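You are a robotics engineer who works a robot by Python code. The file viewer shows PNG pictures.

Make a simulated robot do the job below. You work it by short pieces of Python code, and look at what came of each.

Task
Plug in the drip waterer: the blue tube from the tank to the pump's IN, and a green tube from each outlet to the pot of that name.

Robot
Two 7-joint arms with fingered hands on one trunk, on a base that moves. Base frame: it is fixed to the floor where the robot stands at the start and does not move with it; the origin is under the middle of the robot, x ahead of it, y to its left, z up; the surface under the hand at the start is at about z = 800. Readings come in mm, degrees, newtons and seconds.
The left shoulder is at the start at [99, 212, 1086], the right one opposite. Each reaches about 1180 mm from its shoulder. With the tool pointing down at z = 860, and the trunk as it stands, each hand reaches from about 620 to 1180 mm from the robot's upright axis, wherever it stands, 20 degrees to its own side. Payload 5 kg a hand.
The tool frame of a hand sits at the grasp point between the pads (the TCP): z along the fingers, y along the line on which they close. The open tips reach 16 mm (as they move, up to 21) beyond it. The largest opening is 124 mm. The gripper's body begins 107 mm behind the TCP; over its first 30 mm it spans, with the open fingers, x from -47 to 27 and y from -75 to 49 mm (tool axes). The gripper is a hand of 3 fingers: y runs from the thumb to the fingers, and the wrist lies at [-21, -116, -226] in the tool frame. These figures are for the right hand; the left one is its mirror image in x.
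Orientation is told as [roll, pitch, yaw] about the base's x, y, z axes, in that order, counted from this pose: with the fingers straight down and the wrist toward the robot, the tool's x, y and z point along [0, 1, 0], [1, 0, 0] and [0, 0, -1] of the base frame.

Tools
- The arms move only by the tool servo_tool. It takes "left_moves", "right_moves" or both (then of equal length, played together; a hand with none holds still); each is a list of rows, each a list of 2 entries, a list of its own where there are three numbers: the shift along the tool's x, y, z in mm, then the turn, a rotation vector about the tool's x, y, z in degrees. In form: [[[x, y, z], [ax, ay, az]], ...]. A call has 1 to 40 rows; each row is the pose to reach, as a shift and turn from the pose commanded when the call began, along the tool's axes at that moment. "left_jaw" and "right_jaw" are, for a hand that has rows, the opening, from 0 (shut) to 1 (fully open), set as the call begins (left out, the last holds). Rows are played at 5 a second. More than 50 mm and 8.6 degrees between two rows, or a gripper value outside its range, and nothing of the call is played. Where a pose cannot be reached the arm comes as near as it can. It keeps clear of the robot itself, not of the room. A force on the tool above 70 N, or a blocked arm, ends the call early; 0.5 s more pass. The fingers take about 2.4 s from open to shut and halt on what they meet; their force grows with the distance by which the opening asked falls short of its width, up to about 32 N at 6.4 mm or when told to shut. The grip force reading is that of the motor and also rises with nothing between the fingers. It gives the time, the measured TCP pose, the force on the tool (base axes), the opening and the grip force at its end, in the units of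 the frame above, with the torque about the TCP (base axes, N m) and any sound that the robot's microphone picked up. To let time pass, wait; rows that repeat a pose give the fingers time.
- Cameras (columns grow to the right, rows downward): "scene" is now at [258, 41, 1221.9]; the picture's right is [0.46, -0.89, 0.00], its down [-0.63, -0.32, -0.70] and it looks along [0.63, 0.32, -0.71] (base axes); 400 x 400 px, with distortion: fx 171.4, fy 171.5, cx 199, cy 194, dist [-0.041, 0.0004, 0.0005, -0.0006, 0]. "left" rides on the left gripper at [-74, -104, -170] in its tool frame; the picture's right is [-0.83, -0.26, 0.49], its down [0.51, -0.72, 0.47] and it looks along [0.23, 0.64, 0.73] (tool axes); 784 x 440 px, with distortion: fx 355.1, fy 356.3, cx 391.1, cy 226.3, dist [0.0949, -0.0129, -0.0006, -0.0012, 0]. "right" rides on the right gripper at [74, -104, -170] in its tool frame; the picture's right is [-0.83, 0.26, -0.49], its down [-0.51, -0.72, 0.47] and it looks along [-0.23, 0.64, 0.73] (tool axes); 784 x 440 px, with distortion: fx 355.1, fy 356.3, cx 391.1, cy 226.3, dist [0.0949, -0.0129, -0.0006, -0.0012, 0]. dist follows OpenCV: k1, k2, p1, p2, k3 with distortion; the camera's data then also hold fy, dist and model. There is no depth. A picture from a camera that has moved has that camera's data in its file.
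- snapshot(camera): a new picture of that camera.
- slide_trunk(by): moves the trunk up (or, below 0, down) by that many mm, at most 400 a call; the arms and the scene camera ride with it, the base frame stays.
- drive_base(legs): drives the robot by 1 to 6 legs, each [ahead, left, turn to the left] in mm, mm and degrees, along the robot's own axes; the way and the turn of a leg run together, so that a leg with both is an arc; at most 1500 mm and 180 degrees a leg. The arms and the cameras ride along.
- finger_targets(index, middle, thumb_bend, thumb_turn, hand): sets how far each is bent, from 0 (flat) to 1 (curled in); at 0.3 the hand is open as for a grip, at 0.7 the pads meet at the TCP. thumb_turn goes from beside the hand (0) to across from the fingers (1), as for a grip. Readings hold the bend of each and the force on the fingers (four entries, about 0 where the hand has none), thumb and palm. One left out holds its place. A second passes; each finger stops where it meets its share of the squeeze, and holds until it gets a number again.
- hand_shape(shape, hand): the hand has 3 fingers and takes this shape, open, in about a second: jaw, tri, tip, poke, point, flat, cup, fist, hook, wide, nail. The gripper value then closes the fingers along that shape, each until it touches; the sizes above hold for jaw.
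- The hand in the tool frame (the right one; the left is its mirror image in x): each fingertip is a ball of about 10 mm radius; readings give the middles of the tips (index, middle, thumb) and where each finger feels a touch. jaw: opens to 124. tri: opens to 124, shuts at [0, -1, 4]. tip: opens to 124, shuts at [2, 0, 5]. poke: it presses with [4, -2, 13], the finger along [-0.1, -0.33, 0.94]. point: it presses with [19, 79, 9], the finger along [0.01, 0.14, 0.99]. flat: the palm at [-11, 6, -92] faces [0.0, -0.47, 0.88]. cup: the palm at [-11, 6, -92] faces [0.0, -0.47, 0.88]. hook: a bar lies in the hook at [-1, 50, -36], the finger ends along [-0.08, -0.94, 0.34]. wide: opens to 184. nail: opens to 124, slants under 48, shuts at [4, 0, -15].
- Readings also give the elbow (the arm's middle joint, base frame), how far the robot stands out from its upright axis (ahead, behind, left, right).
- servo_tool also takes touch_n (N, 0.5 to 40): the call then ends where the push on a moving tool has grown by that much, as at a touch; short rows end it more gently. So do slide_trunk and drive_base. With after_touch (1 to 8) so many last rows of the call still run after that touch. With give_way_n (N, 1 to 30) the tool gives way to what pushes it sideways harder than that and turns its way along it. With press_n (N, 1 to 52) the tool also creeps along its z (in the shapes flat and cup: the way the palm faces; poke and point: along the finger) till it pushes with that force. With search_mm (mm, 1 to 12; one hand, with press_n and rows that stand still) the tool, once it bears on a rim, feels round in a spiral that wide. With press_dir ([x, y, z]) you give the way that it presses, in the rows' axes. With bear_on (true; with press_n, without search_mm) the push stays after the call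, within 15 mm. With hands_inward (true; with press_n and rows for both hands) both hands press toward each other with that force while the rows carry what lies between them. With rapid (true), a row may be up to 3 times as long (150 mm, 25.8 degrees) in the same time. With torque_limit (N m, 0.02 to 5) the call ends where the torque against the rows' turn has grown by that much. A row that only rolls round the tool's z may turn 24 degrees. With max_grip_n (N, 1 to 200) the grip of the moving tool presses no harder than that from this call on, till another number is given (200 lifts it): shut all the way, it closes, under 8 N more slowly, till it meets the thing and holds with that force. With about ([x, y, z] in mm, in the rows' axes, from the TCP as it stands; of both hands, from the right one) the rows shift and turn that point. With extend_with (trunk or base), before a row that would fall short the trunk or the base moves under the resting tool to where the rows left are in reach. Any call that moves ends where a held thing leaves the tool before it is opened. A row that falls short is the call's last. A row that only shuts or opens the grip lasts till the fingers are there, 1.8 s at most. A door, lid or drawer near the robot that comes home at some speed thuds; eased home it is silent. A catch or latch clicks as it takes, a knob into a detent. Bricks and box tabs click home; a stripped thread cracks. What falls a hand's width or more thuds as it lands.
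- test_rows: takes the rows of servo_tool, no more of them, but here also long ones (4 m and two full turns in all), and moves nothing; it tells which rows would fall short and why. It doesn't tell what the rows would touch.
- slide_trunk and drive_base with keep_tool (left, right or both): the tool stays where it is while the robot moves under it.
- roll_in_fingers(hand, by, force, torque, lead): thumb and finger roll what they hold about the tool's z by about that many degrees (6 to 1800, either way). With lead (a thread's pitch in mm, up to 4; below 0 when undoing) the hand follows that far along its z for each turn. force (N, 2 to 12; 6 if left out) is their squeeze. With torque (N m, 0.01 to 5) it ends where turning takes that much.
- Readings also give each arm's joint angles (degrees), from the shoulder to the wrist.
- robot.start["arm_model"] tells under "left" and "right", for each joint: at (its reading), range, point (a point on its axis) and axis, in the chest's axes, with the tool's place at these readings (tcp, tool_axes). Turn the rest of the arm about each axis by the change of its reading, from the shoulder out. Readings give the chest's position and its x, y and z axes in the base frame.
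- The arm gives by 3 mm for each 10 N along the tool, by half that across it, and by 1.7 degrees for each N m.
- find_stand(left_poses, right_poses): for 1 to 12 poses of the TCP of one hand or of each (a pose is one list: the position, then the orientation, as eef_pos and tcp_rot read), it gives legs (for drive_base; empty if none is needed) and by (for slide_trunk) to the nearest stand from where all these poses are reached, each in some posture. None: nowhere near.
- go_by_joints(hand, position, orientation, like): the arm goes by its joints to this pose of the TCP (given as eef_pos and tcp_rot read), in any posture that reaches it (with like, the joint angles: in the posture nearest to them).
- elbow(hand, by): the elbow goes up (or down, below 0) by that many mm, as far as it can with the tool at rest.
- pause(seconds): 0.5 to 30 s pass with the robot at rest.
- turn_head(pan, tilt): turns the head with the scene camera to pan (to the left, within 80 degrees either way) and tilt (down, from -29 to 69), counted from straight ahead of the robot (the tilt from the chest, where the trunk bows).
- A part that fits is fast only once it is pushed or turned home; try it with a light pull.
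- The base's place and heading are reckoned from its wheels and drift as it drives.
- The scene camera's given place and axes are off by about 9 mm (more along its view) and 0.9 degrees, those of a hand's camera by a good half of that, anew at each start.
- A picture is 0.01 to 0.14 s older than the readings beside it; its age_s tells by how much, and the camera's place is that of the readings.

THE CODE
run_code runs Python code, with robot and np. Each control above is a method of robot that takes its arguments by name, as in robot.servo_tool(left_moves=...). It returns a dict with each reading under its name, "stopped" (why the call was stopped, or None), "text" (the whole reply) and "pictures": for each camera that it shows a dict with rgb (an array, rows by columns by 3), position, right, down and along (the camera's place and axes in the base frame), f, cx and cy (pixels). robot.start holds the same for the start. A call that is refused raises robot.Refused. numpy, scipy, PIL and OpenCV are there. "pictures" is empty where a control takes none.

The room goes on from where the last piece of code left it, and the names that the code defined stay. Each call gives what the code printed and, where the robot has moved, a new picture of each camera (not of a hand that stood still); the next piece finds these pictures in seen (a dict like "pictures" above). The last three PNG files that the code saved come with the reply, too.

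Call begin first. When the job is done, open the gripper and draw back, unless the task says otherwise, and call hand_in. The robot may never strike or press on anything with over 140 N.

Request:
begin()

```text
The code runs in /workdir/runs/start0.
clock: 0.0
left_eef_pos: [435.3, 496.9, 1147.2]
left_tcp_rot: [0.0, 0.0, 0.1]
left_ft_force: [-0.3, -0.2, 0.3]
left_wrist_torque: [0.0, 0.01, 0.01]
left_width: 123.7
left_gripper_force: 0.1
left_shape: jaw
left_bend: [0.3, 0.3, 0.3, 0.97]
left_finger forces: [0.0, 0.0, 0.0, 0.1, 0.0, 0.0]
left_fingertips: [[-8.6, 71.3, 3.7], [15.4, 70.7, 4.6], [-1.1, -72.2, 1.5]]
left_joint angles: [28.9, 78.7, 63.5, 127.4, 95.0, -109.7, 29.0]
left_elbow: [105.1, 688.9, 1022.5]
right_eef_pos: [702.3, -70.4, 1117.5]
right_tcp_rot: [0.0, 0.1, -0.1]
right_ft_force: [0.3, -0.1, -0.1]
right_wrist_torque: [0.0, 0.01, 0.0]
right_width: 123.7
right_gripper_force: 0.0
right_shape: jaw
right_bend: [0.3, 0.3, 0.3, 0.97]
right_finger forces: [0.1, 0.1, 0.0, 0.1, 0.0, 0.1]
right_fingertips: [[8.6, 70.3, 4.3], [-16.1, 72.1, 4.8], [-0.2, -71.7, 2.0]]
right_joint angles: [122.0, 31.7, -50.0, 113.6, 62.0, -115.2, 63.2]
right_elbow: [522.1, -439.7, 1078.6]
trunk travel left (down, up): [-275.0, 288.0]
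robot x, y, heading: [-2.3, -2.2, 0.1]
stands out: [798.0, 297.0, 769.0, 531.0]
chest position: [83.3, 0.3, 1099.2]
chest axes: [[0.8074, 0.0, -0.59], [0.0, 1.0, 0.0], [0.59, 0.0, 0.8074]]
head pan, tilt: [27.1, 45.2]
at 0 s; pictures: scene, right, left
```

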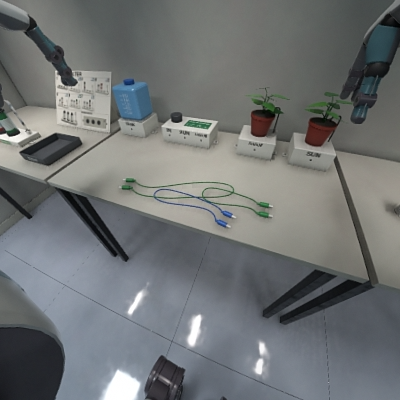

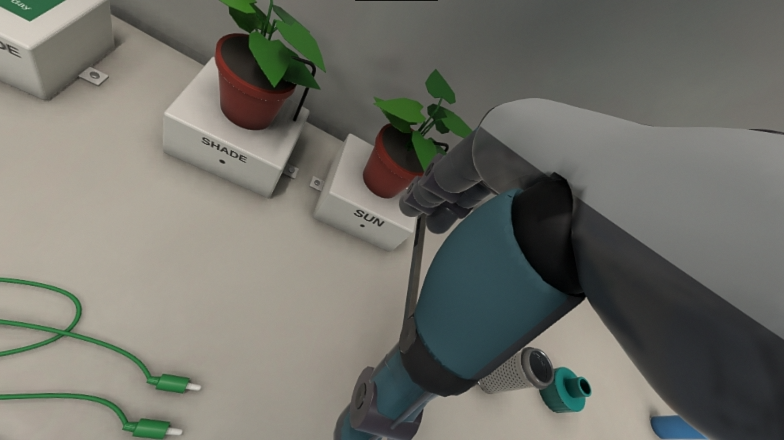

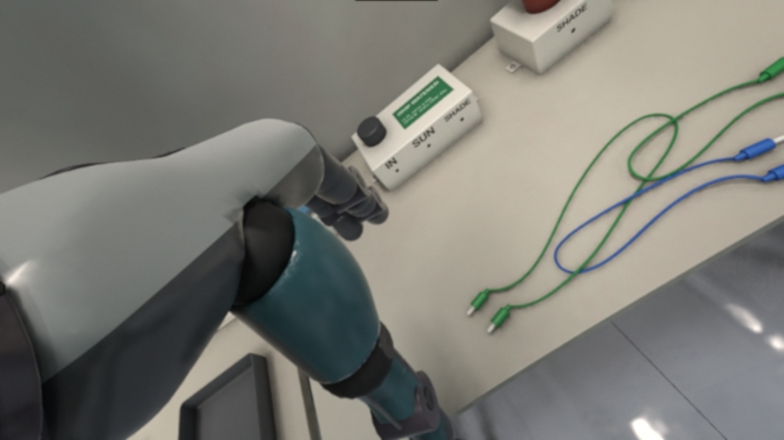

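```python
import cv2, json
from PIL import Image
print(robot.start.keys())
for k,v in robot.start['pictures'].items():
    print(k,{a:(b if a!='rgb' else b.shape) for a,b in v.items()})
print(robot.start['arm_model'])
def up(img,name,s=3,box=None):
    if box is not None:
        x0,y0,x1,y1=box; img=img[y0:y1,x0:x1]
    im=cv2.resize(img,None,fx=s,fy=s,interpolation=cv2.INTER_CUBIC)
    Image.fromarray(im).save(name)
up(robot.start['pictures']['scene']['rgb'],'a.png',4,(40,50,380,270))
up(robot.start['pictures']['left']['rgb'],'b.png',3,(340,0,784,350))
```

```text
dict_keys(['stopped', 'text', 'clock', 'left_eef_pos', 'left_tcp_rot', 'left_ft_force', 'left_wrist_torque', 'left_width', 'left_gripper_force', 'left_shape', 'left_bend', 'left_finger forces', 'left_fingertips', 'left_joint angles', 'left_elbow', 'right_eef_pos', 'right_tcp_rot', 'right_ft_force', 'right_wrist_torque', 'right_width', 'right_gripper_force', 'right_shape', 'right_bend', 'right_finger forces', 'right_fingertips', 'right_joint angles', 'right_elbow', 'trunk travel left (down, up)', 'robot x, y, heading', 'stands out', 'chest position', 'chest axes', 'head pan, tilt', 'pictures', 'arm_model'])
scene {'position': array([ 258. ,   41. , 1221.9]), 'right': array([ 0.4556, -0.8902,  0.    ]), 'down': array([-0.6322, -0.3236, -0.704 ]), 'along': array([ 0.6267,  0.3208, -0.7102]), 'f': 171.4, 'cx': 199.0, 'cy': 194.0, 'fy': 171.5, 'dist': array([-0.041 ,  0.0004,  0.0005, -0.0006,  0.    ]), 'model': 'radial', 'age_s': 0.039, 'rgb': (400, 400, 3)}
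right {'position': array([ 599.9,    5. , 1288.3]), 'right': array([ 0.2628, -0.8292,  0.4933]), 'down': array([-0.7214, -0.5084, -0.4703]), 'along': array([ 0.6408, -0.2323, -0.7317]), 'f': 355.1, 'cx': 391.1, 'cy': 226.3, 'fy': 356.3, 'dist': array([ 0.0949, -0.0129, -0.0006, -0.0012,  0.    ]), 'model': 'radial', 'age_s': 0.032, 'rgb': (440, 784, 3)}
left {'position': array([ 332. ,  423.1, 1316.5]), 'right': array([-0.2621, -0.8302, -0.492 ]), 'down': array([-0.7218,  0.5071, -0.471 ]), 'along': array([ 0.6405,  0.2317, -0.7321]), 'f': 355.1, 'cx': 391.1, 'cy': 226.3, 'fy': 356.3, 'dist': array([ 0.0949, -0.0129, -0.0006, -0.0012,  0.    ]), 'model': 'radial', 'age_s': 0.049, 'rgb': (440, 784, 3)}
{'left': {'at': [28.88, 78.74, 63.51, 127.4, 94.97, -109.68, 29.02], 'range': [[-66.0, 170.0], [-23.0, 147.0], [-147.0, 147.0], [2.0, 144.0], [-164.0, 164.0], [-115.0, 115.0], [-172.0, 172.0]], 'point': [[20.0, 127.9, 0.0], [20.0, 211.7, 0.0], [33.5, 352.5, -24.5], [63.9, 687.2, -46.5], [54.0, 654.4, 95.3], [28.9, 517.2, 361.2], [81.5, 517.2, 345.2]], 'axis': [[0.0, -1.0, 0.0], [0.8756, 0.0, 0.483], [-0.0943, -0.9807, 0.171], [0.995, -0.0871, 0.0493], [0.0838, 0.4569, -0.8856], [-0.1406, -0.8744, -0.4644], [-0.9571, 0.0, 0.2898]], 'slides': [False, False, False, False, False, False, False], 'tcp': [255.4, 495.9, 247.4], 'tool_axes': [[0.0, 1.0, 0.0001], [0.8074, -0.0001, 0.59], [0.59, 0.0, -0.8074]]}, 'right': {'at': [121.97, 31.69, -50.0, 113.65, 61.97, -115.17, 63.21], 'range': [[-66.0, 170.0], [-23.0, 147.0], [-147.0, 147.0], [2.0, 144.0], [-164.0, 164.0], [-115.0, 115.0], [-172.0, 172.0]], 'point': [[20.0, -128.0, 0.0], [20.0, -211.7, 0.0], [123.6, -287.1, 64.7], [365.4, -439.6, 242.8], [348.3, -333.4, 341.1], [261.7, -90.8, 495.5], [314.3, -90.8, 479.5]], 'axis': [[0.0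, -1.0, 0.0], [0.5295, 0.0, -0.8483], [0.7218, -0.5253, 0.4506], [-0.6921, -0.5469, 0.4711], [-0.2886, 0.8078, 0.5139], [0.2588, -0.451, 0.8542], [0.957, -0.0001, -0.29]], 'slides': [False, False, False, False, False, False, False], 'tcp': [488.2, -69.4, 381.7], 'tool_axes': [[0.0001, 1.0, 0.0002], [0.8076, -0.0002, 0.5898], [0.5898, 0.0001, -0.8076]]}}
at 0 s; pictures: a.png, b.png
```

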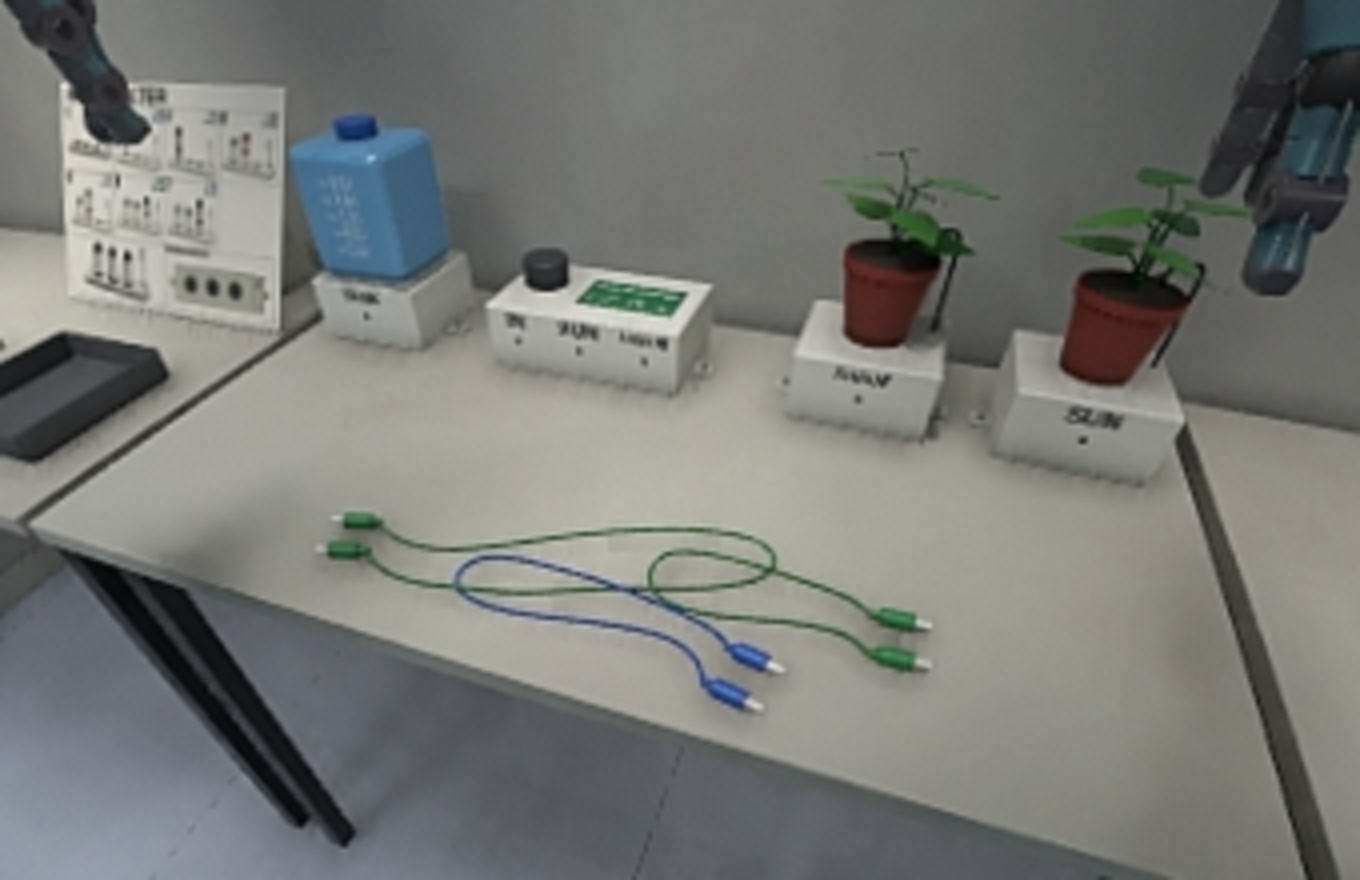

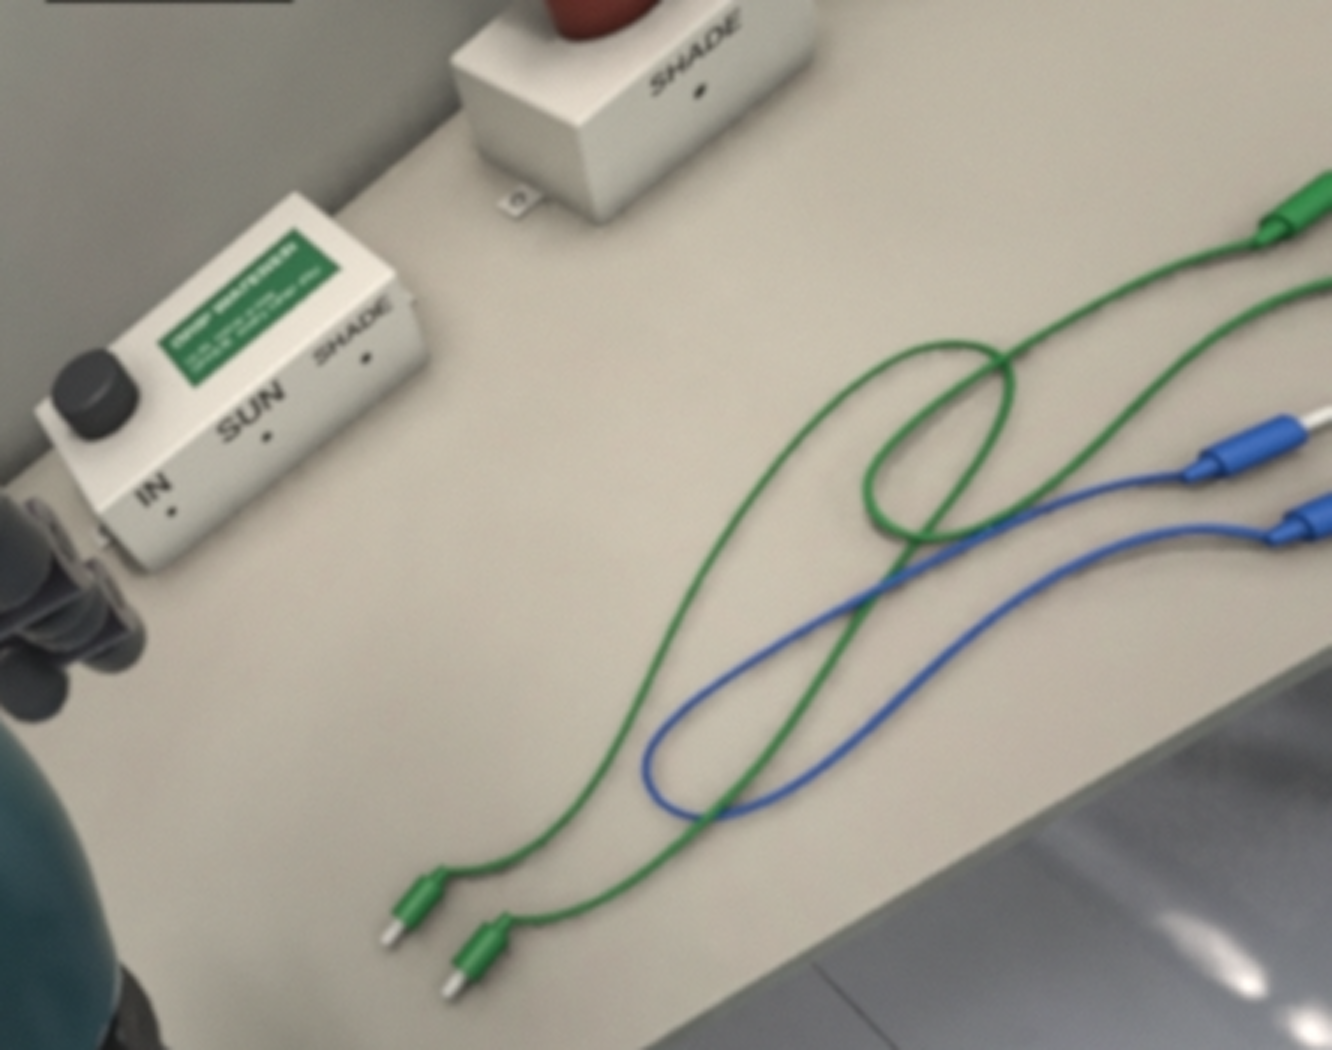

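```python
from scipy.spatial.transform import Rotation as Rot
def K(p): return np.array([[p['f'],0,p['cx']],[0,p.get('fy',p['f']),p['cy']],[0,0,1.]])
def Rc(p):
    R=np.array([p['right'],p['down'],p['along']]).T
    u,s,vt=np.linalg.svd(R); return u@vt
def ray(p,uv):
    n=cv2.undistortPointsIter(np.array([[uv]],float),K(p),np.array(p['dist'],float),None,None,(cv2.TERM_CRITERIA_COUNT|cv2.TERM_CRITERIA_EPS,50,1e-9))[0,0]
    d=Rc(p)@np.array([n[0],n[1],1.]); return np.array(p['position'],float),d/np.linalg.norm(d)
def onz(p,uv,z=800):
    o,d=ray(p,uv); return o+d*(z-o[2])/d[2]
def onplane(p,uv,p0,n):
    o,d=ray(p,uv); return o+d*((np.array(p0)-o)@n)/(d@n)
def proj(p,X):
    X=np.atleast_2d(np.array(X,float)); c=(X-p['position'])@Rc(p)
    uv,_=cv2.projectPoints(c,np.zeros(3),np.zeros(3),K(p),np.array(p['dist'],float)); return uv[:,0].squeeze()
def tri(obs):
    A=np.zeros((3,3));b=np.zeros(3);rs=[]
    for p,uv in obs:
        o,d=ray(p,uv);M=np.eye(3)-np.outer(d,d);A+=M;b+=M@o;rs.append((o,M))
    X=np.linalg.solve(A,b); return X,[round(float(np.linalg.norm(M@(X-o))),1) for o,M in rs]
np.set_printoptions(precision=1,suppress=True)
P0=robot.start['pictures']; S,L,R_=P0['scene'],P0['left'],P0['right']
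def sa(x,y): return (40+(x+.5)/4-.5,50+(y+.5)/4-.5)
def lb(x,y): return (340+(x+.5)/3-.5,(y+.5)/3-.5)
print('IN',tri([(S,sa(518,341)),(L,lb(171,512))]))
print('pSUN',tri([(S,sa(579,351)),(L,lb(266,437))]))
print('pSHADE',tri([(S,sa(644,361)),(L,lb(366,358))]))
print('SHADE',tri([(S,sa(858,399)),(L,lb(700,91)),(R_,(222,161))]), tri([(L,lb(700,91)),(R_,(222,161))]))
print('SUN',tri([(S,sa(1083,440)),(R_,(362,226))]))
print('gA1',tri([(S,sa(360,520)),(L,lb(418,900))]),onz(L,lb(418,900),807))
print('gA2',tri([(S,sa(345,550)),(L,lb(482,950))]),onz(L,lb(482,950),807))
print('gB1',tri([(S,sa(896,619)),(R_,(172,383)),(L,(772,70))]))
print('gB2',tri([(S,sa(894,658)),(R_,(151,429))]))
print('b1',tri([(S,sa(750,657)),(L,lb(1255,447))]))
print('b2',onz(S,sa(728,694),807))
for n,uv in dict(tankbl=(335,338),tankbr=(420,348),tankhole=(367,316),tFL=(30,525),tFR=(1165,875),tBR=(1185,405),pumpbl=(497,362),pumpbr=(672,393),shbl=(785,415),shbr=(925,440),sunbl=(990,455),sunbr=(1145,483)).items(): print(n,onz(S,sa(*uv)))
```

```text
IN (array([877.1, 521.8, 839.3]), [5.7, 5.7])
pSUN (array([886.7, 442.9, 839.9]), [5.8, 5.8])
pSHADE (array([896.3, 363.5, 841. ]), [6.5, 6.5])
SHADE (array([928.4, 127.7, 840.9]), [6.3, 7.4, 2.2]) (array([930.4, 129. , 834.7]), [4.0, 4.0])
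SUN (array([950.5, -90. , 851.7]), [2.3, 2.3])
gA1 (array([566.7, 492.3, 808.2]), [4.9, 4.9]) [562.2 493.6 807. ]
gA2 (array([530.5, 476. , 807.6]), [4.4, 4.4]) [526.2 477.2 807. ]
gB1 (array([673.5,  22.5, 802.9]), [5.9, 1.1, 5.5])
gB2 (array([631.5,  13.6, 812.4]), [0.2, 0.2])
b1 (array([582. , 113.6, 806.9]), [4.3, 4.3])
b2 [547.6 115.  807. ]
tankbl [849.9 803.4 800. ]
tankbr [878.  679.3 800. ]
tankhole [921.1 812.2 800. ]
tFL [425.4 790.5 800. ]
tFR [ 548.4 -178.7  800. ]
tBR [1192.2 -222.9  800. ]
pumpbl [891.8 565.7 800. ]
pumpbr [923.4 335.5 800. ]
shbl [938.9 200.6 800. ]
shbr [962.4  47.9 800. ]
sunbl [966.6 -20.3 800. ]
sunbr [ 992.3 -173.1  800. ]
at 0 s; pictures: none, as the robot has not moved
```

```python
R0=np.array([[0,1,0],[1,0,0],[0,0,-1.]]).T
def RM(rpy): return Rot.from_euler('xyz',rpy,degrees=True).as_matrix()@R0
def RPY(R): return Rot.from_matrix(R@R0.T).as_euler('xyz',degrees=True)
last=dict(robot.start)
def upd(r):
    global last
    for k,v in r.items():
        if k!='pictures': last[k]=v
    return r
def pose(h): return np.array(last[h+'_eef_pos'],float),RM(last[h+'_tcp_rot'])
def rows_to(h,wps,step=40,astep=7.5,p0=None):
    p,R=pose(h) if p0 is None else p0
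    rows=[];cp,cR=p,R
    for (tp,tR) in wps:
        tp=np.array(tp,float); tR=cR if tR is None else (RM(tR) if np.shape(tR)==(3,) else np.array(tR))
        rv=Rot.from_matrix(cR.T@tR).as_rotvec()
        n=max(1,int(np.ceil(max(np.linalg.norm(tp-cp)/step,np.degrees(np.linalg.norm(rv))/astep))))
        for i in range(1,n+1):
            q=cp+(tp-cp)*i/n; Q=cR@Rot.from_rotvec(rv*i/n).as_matrix()
            rows.append([(R.T@(q-p)).tolist(),Rot.from_matrix(R.T@Q).as_rotvec(degrees=True).tolist()])
        cp,cR=tp,tR
    return rows
def st(h,r=None):
    r=r or last
    print(h,'t',r.get('clock'),'pos',r[h+'_eef_pos'],'rot',r[h+'_tcp_rot'],'F',r[h+'_ft_force'],'T',r[h+'_wrist_torque'],'w',r[h+'_width'],'g',r[h+'_gripper_force'],'stop',r.get('stopped'))
def move(h,wps,step=40,astep=7.5,jaw=None,hold=0,show=False,**kw):
    rows=rows_to(h,wps,step,astep); rows+= [rows[-1]]*hold
    a={h+'_moves':rows}
    if jaw is not None: a[h+'_jaw']=jaw
    r=upd(robot.servo_tool(**a,**kw))
    if show: print(r['text'])
    else: st(h,r)
    return r
def test(h,wps,step=40,astep=7.5):
    r=robot.test_rows(**{h+'_moves':rows_to(h,wps,step,astep)}); print(r['text']); return r
def snap(c):
    r=robot.snapshot(camera=c); return r['pictures'][c]
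test('right',[((600,120,1000),(0,0,20))])
test('right',[((620,120,1000),(0,20,30))])
test('right',[((850,120,1000),(0,0,90)),((880,128,845),(0,0,97))])
test('left',[((800,520,1000),(0,0,-83)),((840,520,845),(0,0,-83))])
```

```text
every row is in reach
right fingertips at the last pose, as now bent (base frame): [[663.0, 154.0, 997.0], [673.0, 130.0, 996.0], [532.0, 96.0, 998.0]]
every row is in reach
right fingertips at the last pose, as now bent (base frame): [[672.0, 161.0, 973.0], [685.0, 140.0, 971.0], [561.0, 87.0, 1023.0]]
every row is in reach
right fingertips at the last pose, as now bent (base frame): [[862.0, 199.0, 842.0], [887.0, 203.0, 841.0], [889.0, 58.0, 844.0]]
every row is in reach
left fingertips at the last pose, as now bent (base frame): [[839.0, 447.0, 841.0], [864.0, 450.0, 840.0], [831.0, 590.0, 843.0]]
at 0 s; pictures: scene
```

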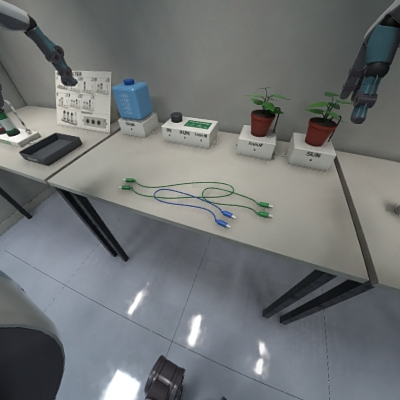

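```python
r=move('right',[((700,100,1000),(0,0,60)),((730,130,920),(0,0,97))]); print(last['right_joint angles'],last['right_elbow'],last['chest position'])
```

```text
right t 3.3 pos [730.2, 132.6, 919.4] rot [0.0, -0.2, 97.2] F [0.7, -0.4, 0.9] T [0.0, -0.02, 0.02] w 123.6 g 0.0 stop None
[108.8, 17.2, -57.7, 88.9, 91.2, -83.9, -31.0] [546.9, -324.9, 962.5] [83.5, 0.5, 1099.3]
at 3 s; pictures: scene, right
```

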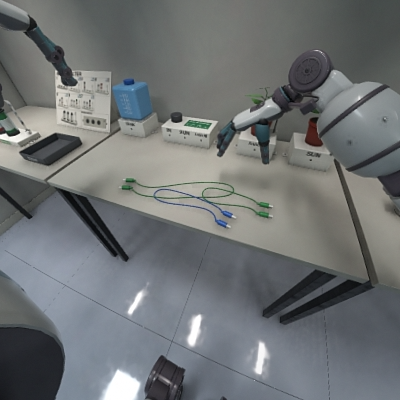

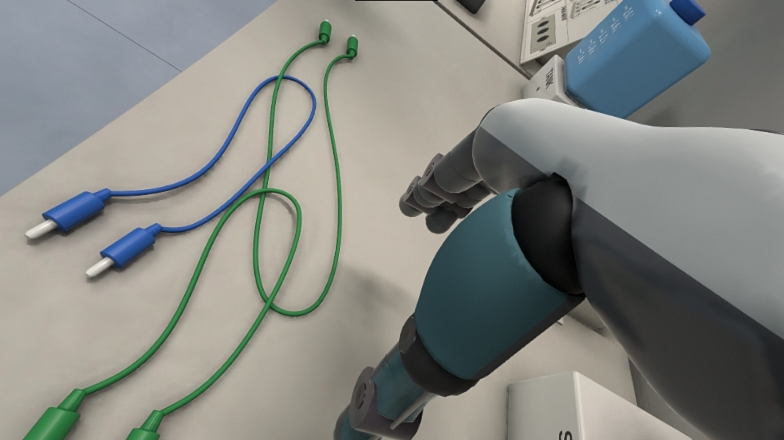

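```python
V1=seen['right']
up(V1['rgb'],'a.png',4,(200,0,400,330))
up(V1['rgb'],'b.png',6,(10,170,190,300))
```

```text
at 3 s; pictures: a.png, b.png
```

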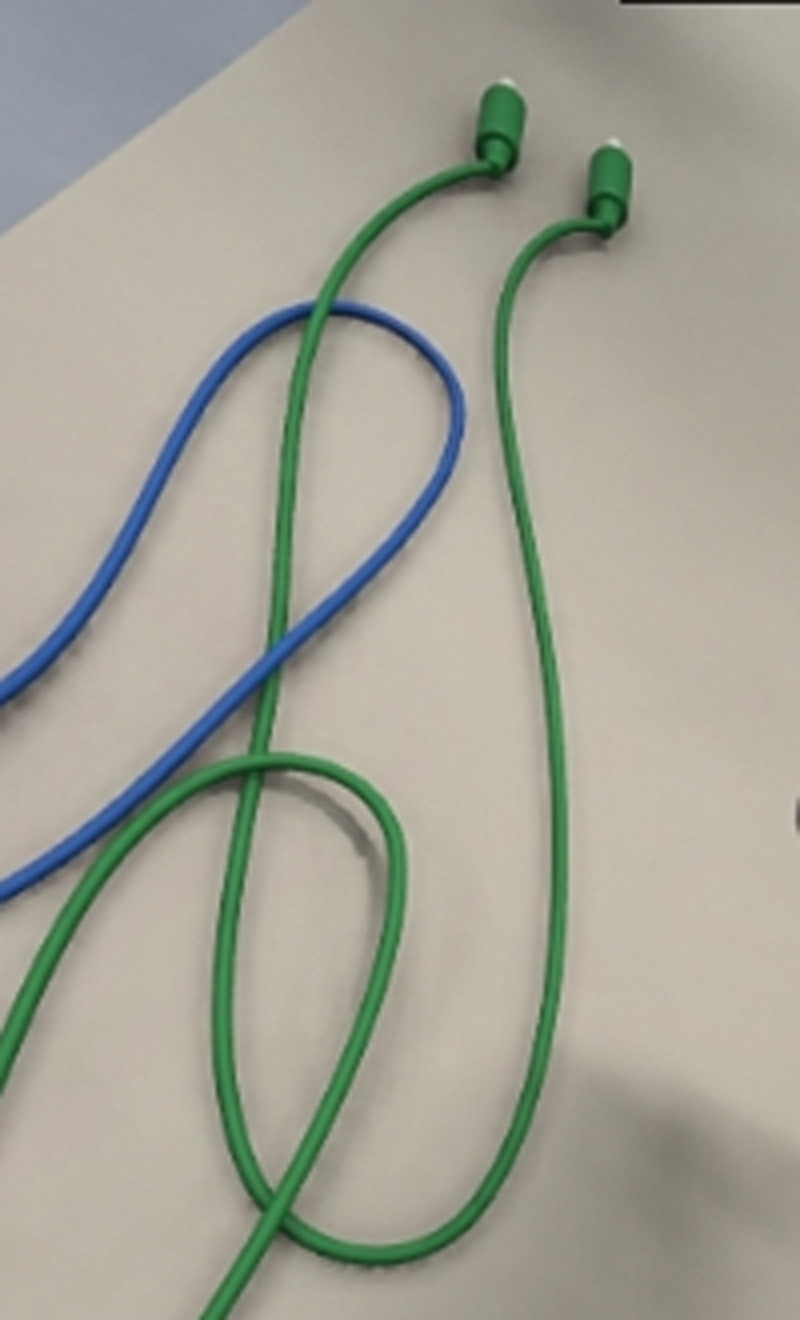

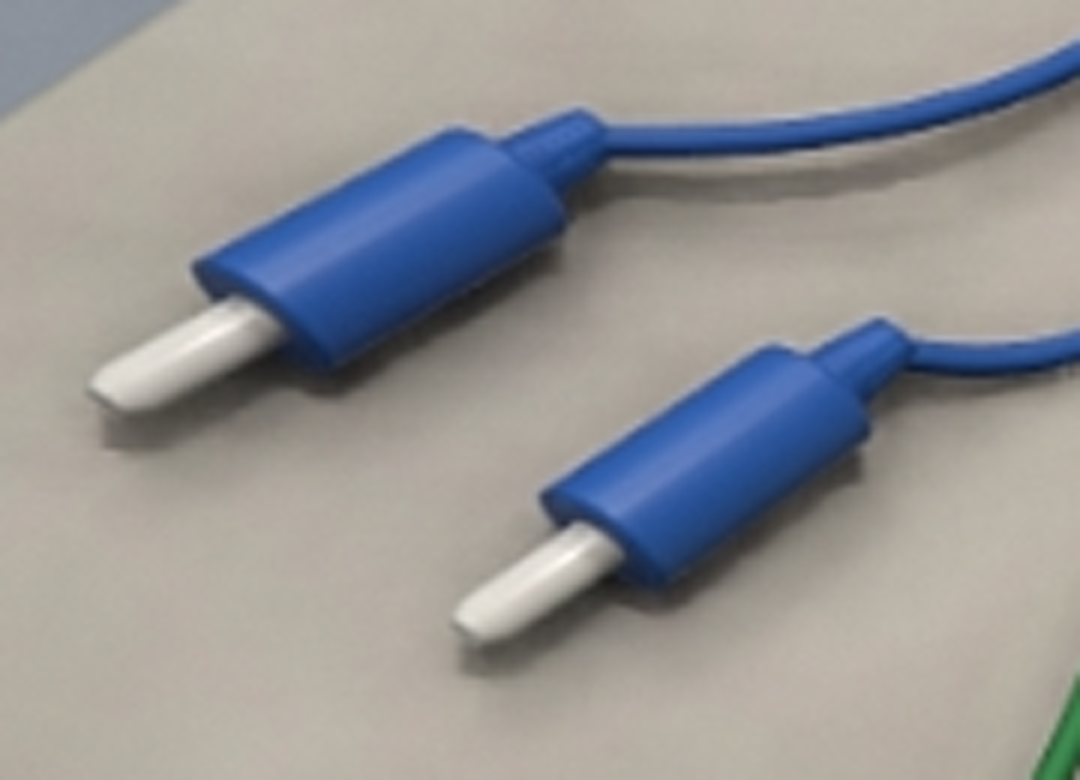

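```python
def cr(box,s): return lambda x,y:(box[0]+(x+.5)/s-.5,box[1]+(y+.5)/s-.5)
c=cr((10,170),6)
for nm,pts in dict(b2=[(103,402),(262,316),(515,178),(595,130)],b1=[(466,635),(597,541),(826,392),(900,338)]).items():
    X=[onz(V1,c(*p),807) for p in pts]; print(nm,X,[np.linalg.norm(X[i+1]-X[i]).round(1) for i in range(3)],np.degrees(np.arctan2(*(X[0]-X[3])[1::-1])))
o,d1=ray(V1,c(192,268));o,d2=ray(V1,c(330,372));print('dia',np.arccos(d1@d2)*np.linalg.norm(onz(V1,c(262,316),807)-o))
c=cr((200,0),4)
A=[(495,165),(440,182),(380,222),(330,290),(298,380),(285,520),(275,660),(255,770),(228,930),(222,1050),(245,1160),(300,1235),(380,1255),(460,1220),(520,1130),(550,1010),(560,850),(553,700),(530,560),(505,410),(503,320),(520,260),(560,230),(605,228)]
XA=np.array([onz(V1,c(*p),802) for p in A]);print('A',np.linalg.norm(np.diff(XA,axis=0),axis=1).sum())
B=[(82,392),(120,375),(150,352),(180,310),(200,265),(220,222),(245,196),(270,190),(293,197),(299,220),(290,260),(270,303),(245,343),(215,378),(185,402),(162,413)]
XB=np.array([onz(V1,p,805) for p in B]);print('B',np.linalg.norm(np.diff(XB,axis=0),axis=1).sum())
C=[(110,193),(150,191),(185,182),(212,163),(232,133),(248,100),(265,82),(285,77),(305,86),(315,103),(308,123),(285,150),(255,177),(225,207),(195,224),(175,229),(161,228)]
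XC=np.array([onz(V1,p,803) for p in C]);print('blue',np.linalg.norm(np.diff(XC,axis=0),axis=1).sum())
print(XA,XB,XC)
```

```text
b2 [array([534.3,  90.3, 807. ]), array([535.1, 104.6, 807. ]), array([536.6, 130.7, 807. ]), array([536.7, 140.3, 807. ])] [np.float64(14.3), np.float64(26.1), np.float64(9.7)] -92.84260832655904
b1 [array([573.2,  88.1, 807. ]), array([573.6, 102.1, 807. ]), array([575.9, 128.5, 807. ]), array([576.2, 138.7, 807. ])] [np.float64(14.0), np.float64(26.5), np.float64(10.2)] -93.49139316478747
dia 14.67741823083966
A 808.3888071129788
B 416.69238413033315
blue 519.1198072243465
[[523.9 477.2 802. ]
 [519.  448.9 802. ]
 [519.5 412.  802. ]
 [527.9 371.6 802. ]
 [543.  333.  802. ]
 [569.1 288.2 802. ]
 [593.  249.1 802. ]
 [608.1 219.4 802. ]
 [628.1 181.6 802. ]
 [643.7 158.2 802. ]
 [661.2 141.7 802. ]
 [678.7 135.2 802. ]
 [694.1 140.7 802. ]
 [704.  156.4 802. ]
 [704.6 181.9 802. ]
 [695.2 212.6 802. ]
 [674.7 254.1 802. ]
 [649.3 295.1 802. ]
 [619.6 333.7 802. ]
 [584.4 379.5 802. ]
 [563.9 413.5 802. ]
 [552.8 444.4 802. ]
 [552.9 472.8 802. ]
 [561.5 492.  802. ]] [[620.7  38.8 805. ]
 [629.   52.9 805. ]
 [632.3  69.6 805. ]
 [627.5  98.3 805. ]
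 [615.3 131.1 805. ]
 [602.2 168.8 805. ]
 [600.4 202.7 805. ]
 [611.5 223.5 805. ]
 [630.8 232.5 805. ]
 [648.9 215.  805. ]
 [664.8 175.9 805. ]
 [673.2 135.5 805. ]
 [676.2 101.9 805. ]
 [674.2  74.9 805. ]
 [668.4  56.5 805. ]
 [661.8  46.9 805. ]] [[536.3 141.5 803. ]
 [550.6 159.2 803. ]
 [560.3 182.2 803. ]
 [560.9 212.4 803. ]
 [550.1 253.2 803. ]
 [533.1 301.  803. ]
 [527.3 338.8 803. ]
 [534.6 366.9 803. ]
 [555.6 377.1 803. ]
 [577.4 364.3 803. ]
 [588.7 329.7 803. ]
 [593.5 276.5 803. ]
 [593.5 227.1 803. ]
 [595.6 183.8 803. ]
 [590.2 156.7 803. ]
 [583.5 144.7 803. ]
 [576.7 139.6 803. ]]
at 3 s; pictures: none, as the robot has not moved
```

```python
r=move('right',[((780,300,950),(0,-10,60))]); print(last['right_joint angles'],last['right_elbow'],last['chest position'])
```

```text
right t 5.0 pos [779.9, 299.1, 949.5] rot [-0.1, -9.8, 60.0] F [-0.3, 0.6, -0.3] T [0.03, -0.01, 0.02] w 123.7 g 0.0 stop None
[111.5, 5.1, -62.3, 85.2, 61.8, -68.3, 12.3] [567.4, -220.8, 982.2] [82.0, 0.7, 1099.2]
at 5 s; pictures: scene, right
```

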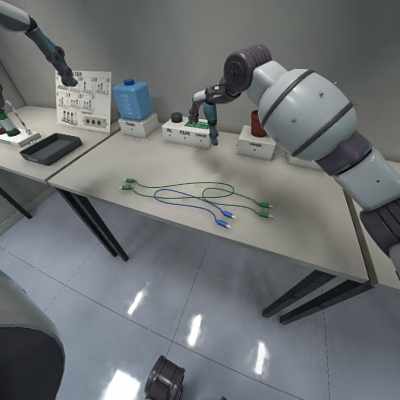

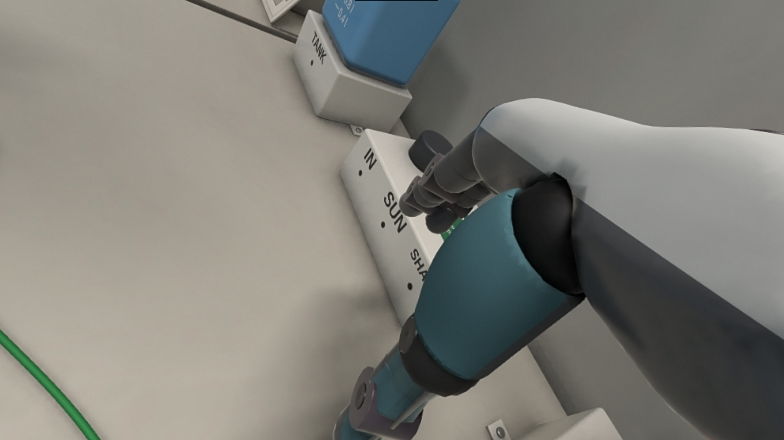

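```python
V2=seen['right']
r=move('right',[((810,270,900),(0,-10,5))]); V3=snap('right'); print(last['right_joint angles'],last['right_elbow'],last['chest position'])
up(V3['rgb'],'a.png',3,(0,0,450,300))
```

```text
right t 6.9 pos [808.9, 270.4, 901.5] rot [0.2, -10.3, 4.8] F [1.1, 0.1, -0.1] T [0.01, -0.02, 0.0] w 123.7 g 0.1 stop None
[110.2, -0.1, -69.1, 87.5, 26.4, -93.6, 67.1] [564.8, -174.5, 966.9] [82.8, 0.4, 1098.4]
at 7 s; pictures: scene, right, a.png
```

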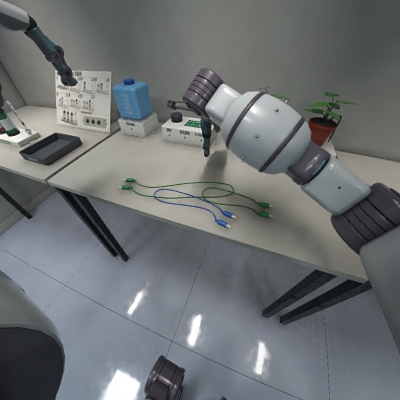

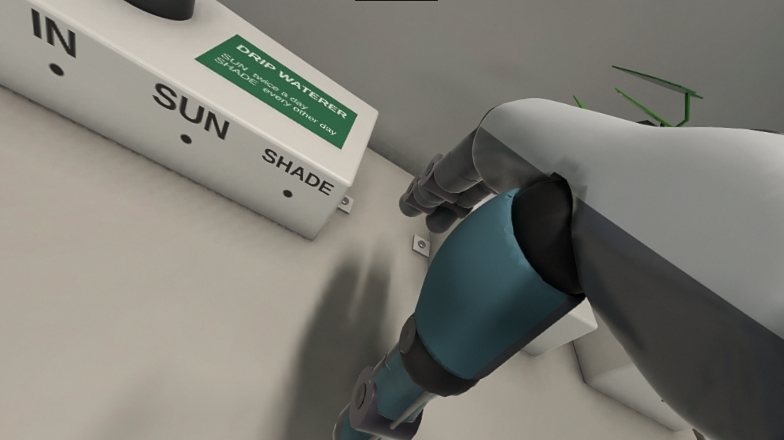

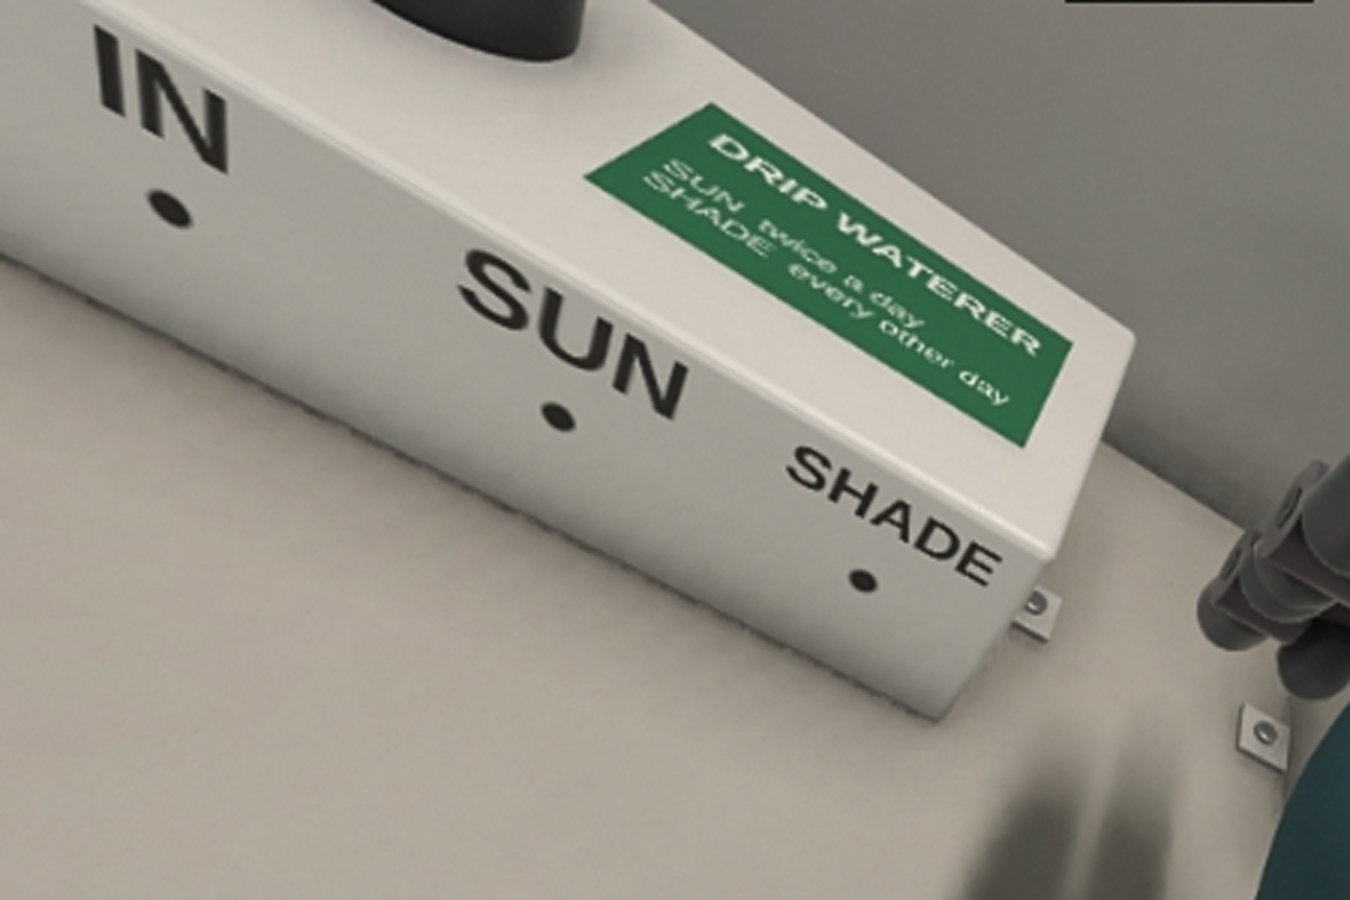

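```python
def blob(p,uv,rad=12):
    g=p['rgb'].astype(float).mean(2); u,v=int(round(uv[0])),int(round(uv[1]))
    x0,y0=max(0,u-rad),max(0,v-rad); w=g[y0:v+rad+1,x0:u+rad+1]
    bg=np.percentile(w,70); lo=w.min(); m=(w<(bg+lo)/2).astype(np.uint8)
    n,lab,stt,cen=cv2.connectedComponentsWithStats(m)
    if n<2: return None
    i=1+np.argmin(np.linalg.norm(cen[1:]+[x0,y0]-np.array(uv),axis=1))
    mm=cv2.dilate((lab==i).astype(np.uint8),np.ones((3,3),np.uint8))>0
    wt=np.clip((bg-w)/(bg-lo),0,1)*mm; ys,xs=np.mgrid[:w.shape[0],:w.shape[1]]
    return np.array([(wt*xs).sum()/wt.sum()+x0,(wt*ys).sum()/wt.sum()+y0])
views=[V2,V3]
for nm,a,b in [('IN',(360,173),(56,69)),('pSUN',(383,225),(186,139)),('pSHADE',(410,286),(287,193))]:
    print(nm,tri([(V2,blob(V2,a)),(V3,blob(V3,b))]))
r=move('right',[((780,300,900),(0,-20,40))]); robot.pause(seconds=0.5); V4=snap('right')
r=move('right',[((830,330,900),(0,0,97))]); robot.pause(seconds=0.5); V5=snap('right')
Image.fromarray(np.vstack([V4['rgb'],V5['rgb']])).save('a.png')
```

```text
IN (array([863.3, 515.1, 852.2]), [0.9, 0.9])
pSUN (array([876.2, 441.5, 849.4]), [1.2, 1.2])
pSHADE (array([888.4, 365.3, 847.6]), [1.6, 1.6])
right t 8.6 pos [781.4, 298.5, 899.9] rot [-0.2, -19.6, 40.2] F [0.3, 0.1, 0.5] T [-0.03, 0.07, 0.0] w 123.7 g 0.1 stop None
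right t 11.1 pos [830.1, 329.8, 901.0] rot [0.1, -0.4, 97.0] F [-0.5, -0.3, -0.2] T [-0.02, 0.04, -0.01] w 123.7 g 0.1 stop None
at 12 s; pictures: scene, right, a.png
```

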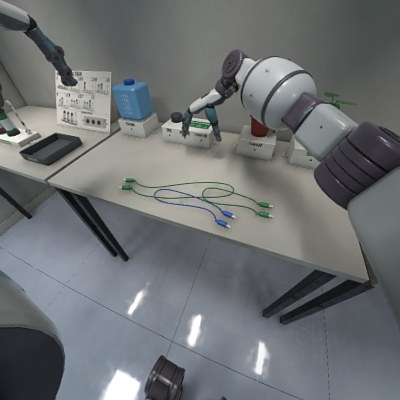

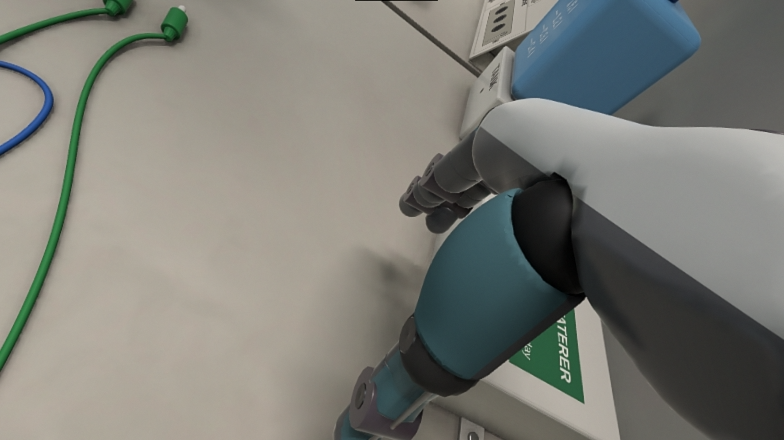

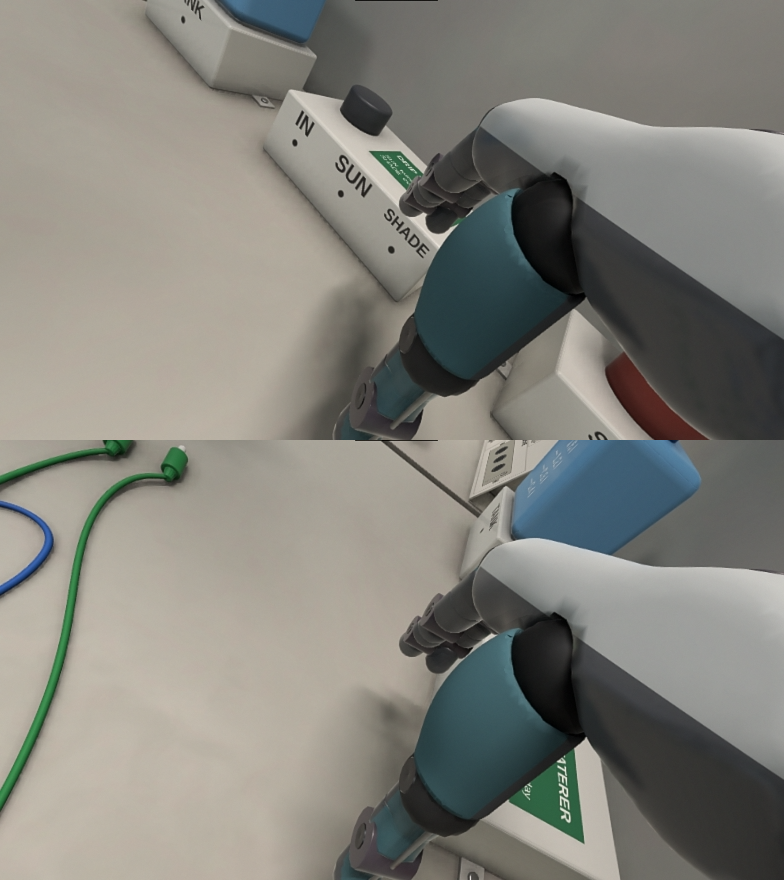

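```python
r=move('right',[((720,300,950),(0,0,97))])
ims=[]
def grip(h,j,n=6,**kw):
    r=upd(robot.servo_tool(**{h+'_moves':[[[0,0,0],[0,0,0]]]*n,h+'_jaw':j},**kw)); return r
def fs(h): print(last[h+'_shape'],last[h+'_width'],last[h+'_bend'],last[h+'_fingertips'],last[h+'_finger forces'],last[h+'_gripper_force'])
for sh in ['tri','tip','nail']:
    upd(robot.hand_shape(shape=sh,hand='right')); fs('right')
    grip('right',0.25,10); fs('right')
    grip('right',0.11,6); fs('right')
    ims.append(np.hstack([snap('right')['rgb'],snap('left')['rgb']]))
Image.fromarray(np.vstack(ims)).save('a.png')
```

```text
right t 12.8 pos [717.7, 299.9, 949.0] rot [-0.2, 0.0, 97.1] F [0.8, -0.1, 0.1] T [0.03, 0.02, 0.0] w 123.7 g 0.1 stop None
tri 122.2 [0.31, 0.3, 0.3, 0.97] [[12.3, 71.4, 4.1], [-12.8, 71.8, 4.8], [-0.2, -71.7, 2.0]] [0.0, 0.1, 0.0, 0.0, 0.0, 0.0] 0.0
tri 32.1 [0.6, 0.61, 0.6, 1.0] [[12.0, 25.2, 4.5], [-13.0, 24.7, 4.6], [0.2, -26.4, 3.5]] [0.0, 0.0, 0.0, 0.1, 0.0, 0.0] 0.0
tri 12.4 [0.65, 0.66, 0.66, 1.0] [[11.5, 17.3, 5.0], [-12.9, 16.1, 5.2], [-0.2, -17.7, 3.7]] [0.0, 0.1, 0.0, 0.0, 0.0, 0.0] 0.1
tip 114.4 [0.31, 0.91, 0.34, 0.97] [[1.0, 67.9, 3.6], [-13.5, -4.5, -53.0], [0.1, -70.6, 2.2]] [0.0, 0.0, 0.1, 0.0, 0.1, 0.0] 0.1
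tip 29.2 [0.59, 0.93, 0.61, 1.0] [[1.0, 25.2, 4.9], [-13.8, -4.4, -57.9], [-0.5, -26.9, 3.5]] [0.0, 0.0, 0.0, 0.0, 0.0, 0.0] 0.1
tip 11.8 [0.64, 0.93, 0.67, 1.0] [[2.0, 17.0, 4.9], [-13.8, -4.4, -57.9], [0.1, -17.0, 3.7]] [0.0, 0.1, 0.0, 0.0, 0.0, 0.0] 0.1
nail 118.2 [0.31, 0.93, 0.34, 0.97] [[0.3, 69.5, 3.6], [-13.8, -4.4, -57.9], [-0.1, -71.9, 2.0]] [0.0, 0.0, 0.0, 0.1, 0.1, 0.0] 0.1
nail 30.1 [0.71, 0.93, 0.5, 1.0] [[3.8, 24.7, -13.1], [-13.8, -4.4, -57.9], [2.7, -25.7, -15.7]] [0.0, 0.0, 0.1, 0.0, 0.0, 0.1] 0.0
nail 13.9 [0.73, 0.93, 0.5, 1.0] [[6.0, 17.2, -13.3], [-13.2, -4.1, -55.9], [2.3, -17.8, -15.8]] [0.0, 0.0, 0.1, 0.0, 0.0, 0.0] 0.0
at 34 s; pictures: scene, right, a.png
```

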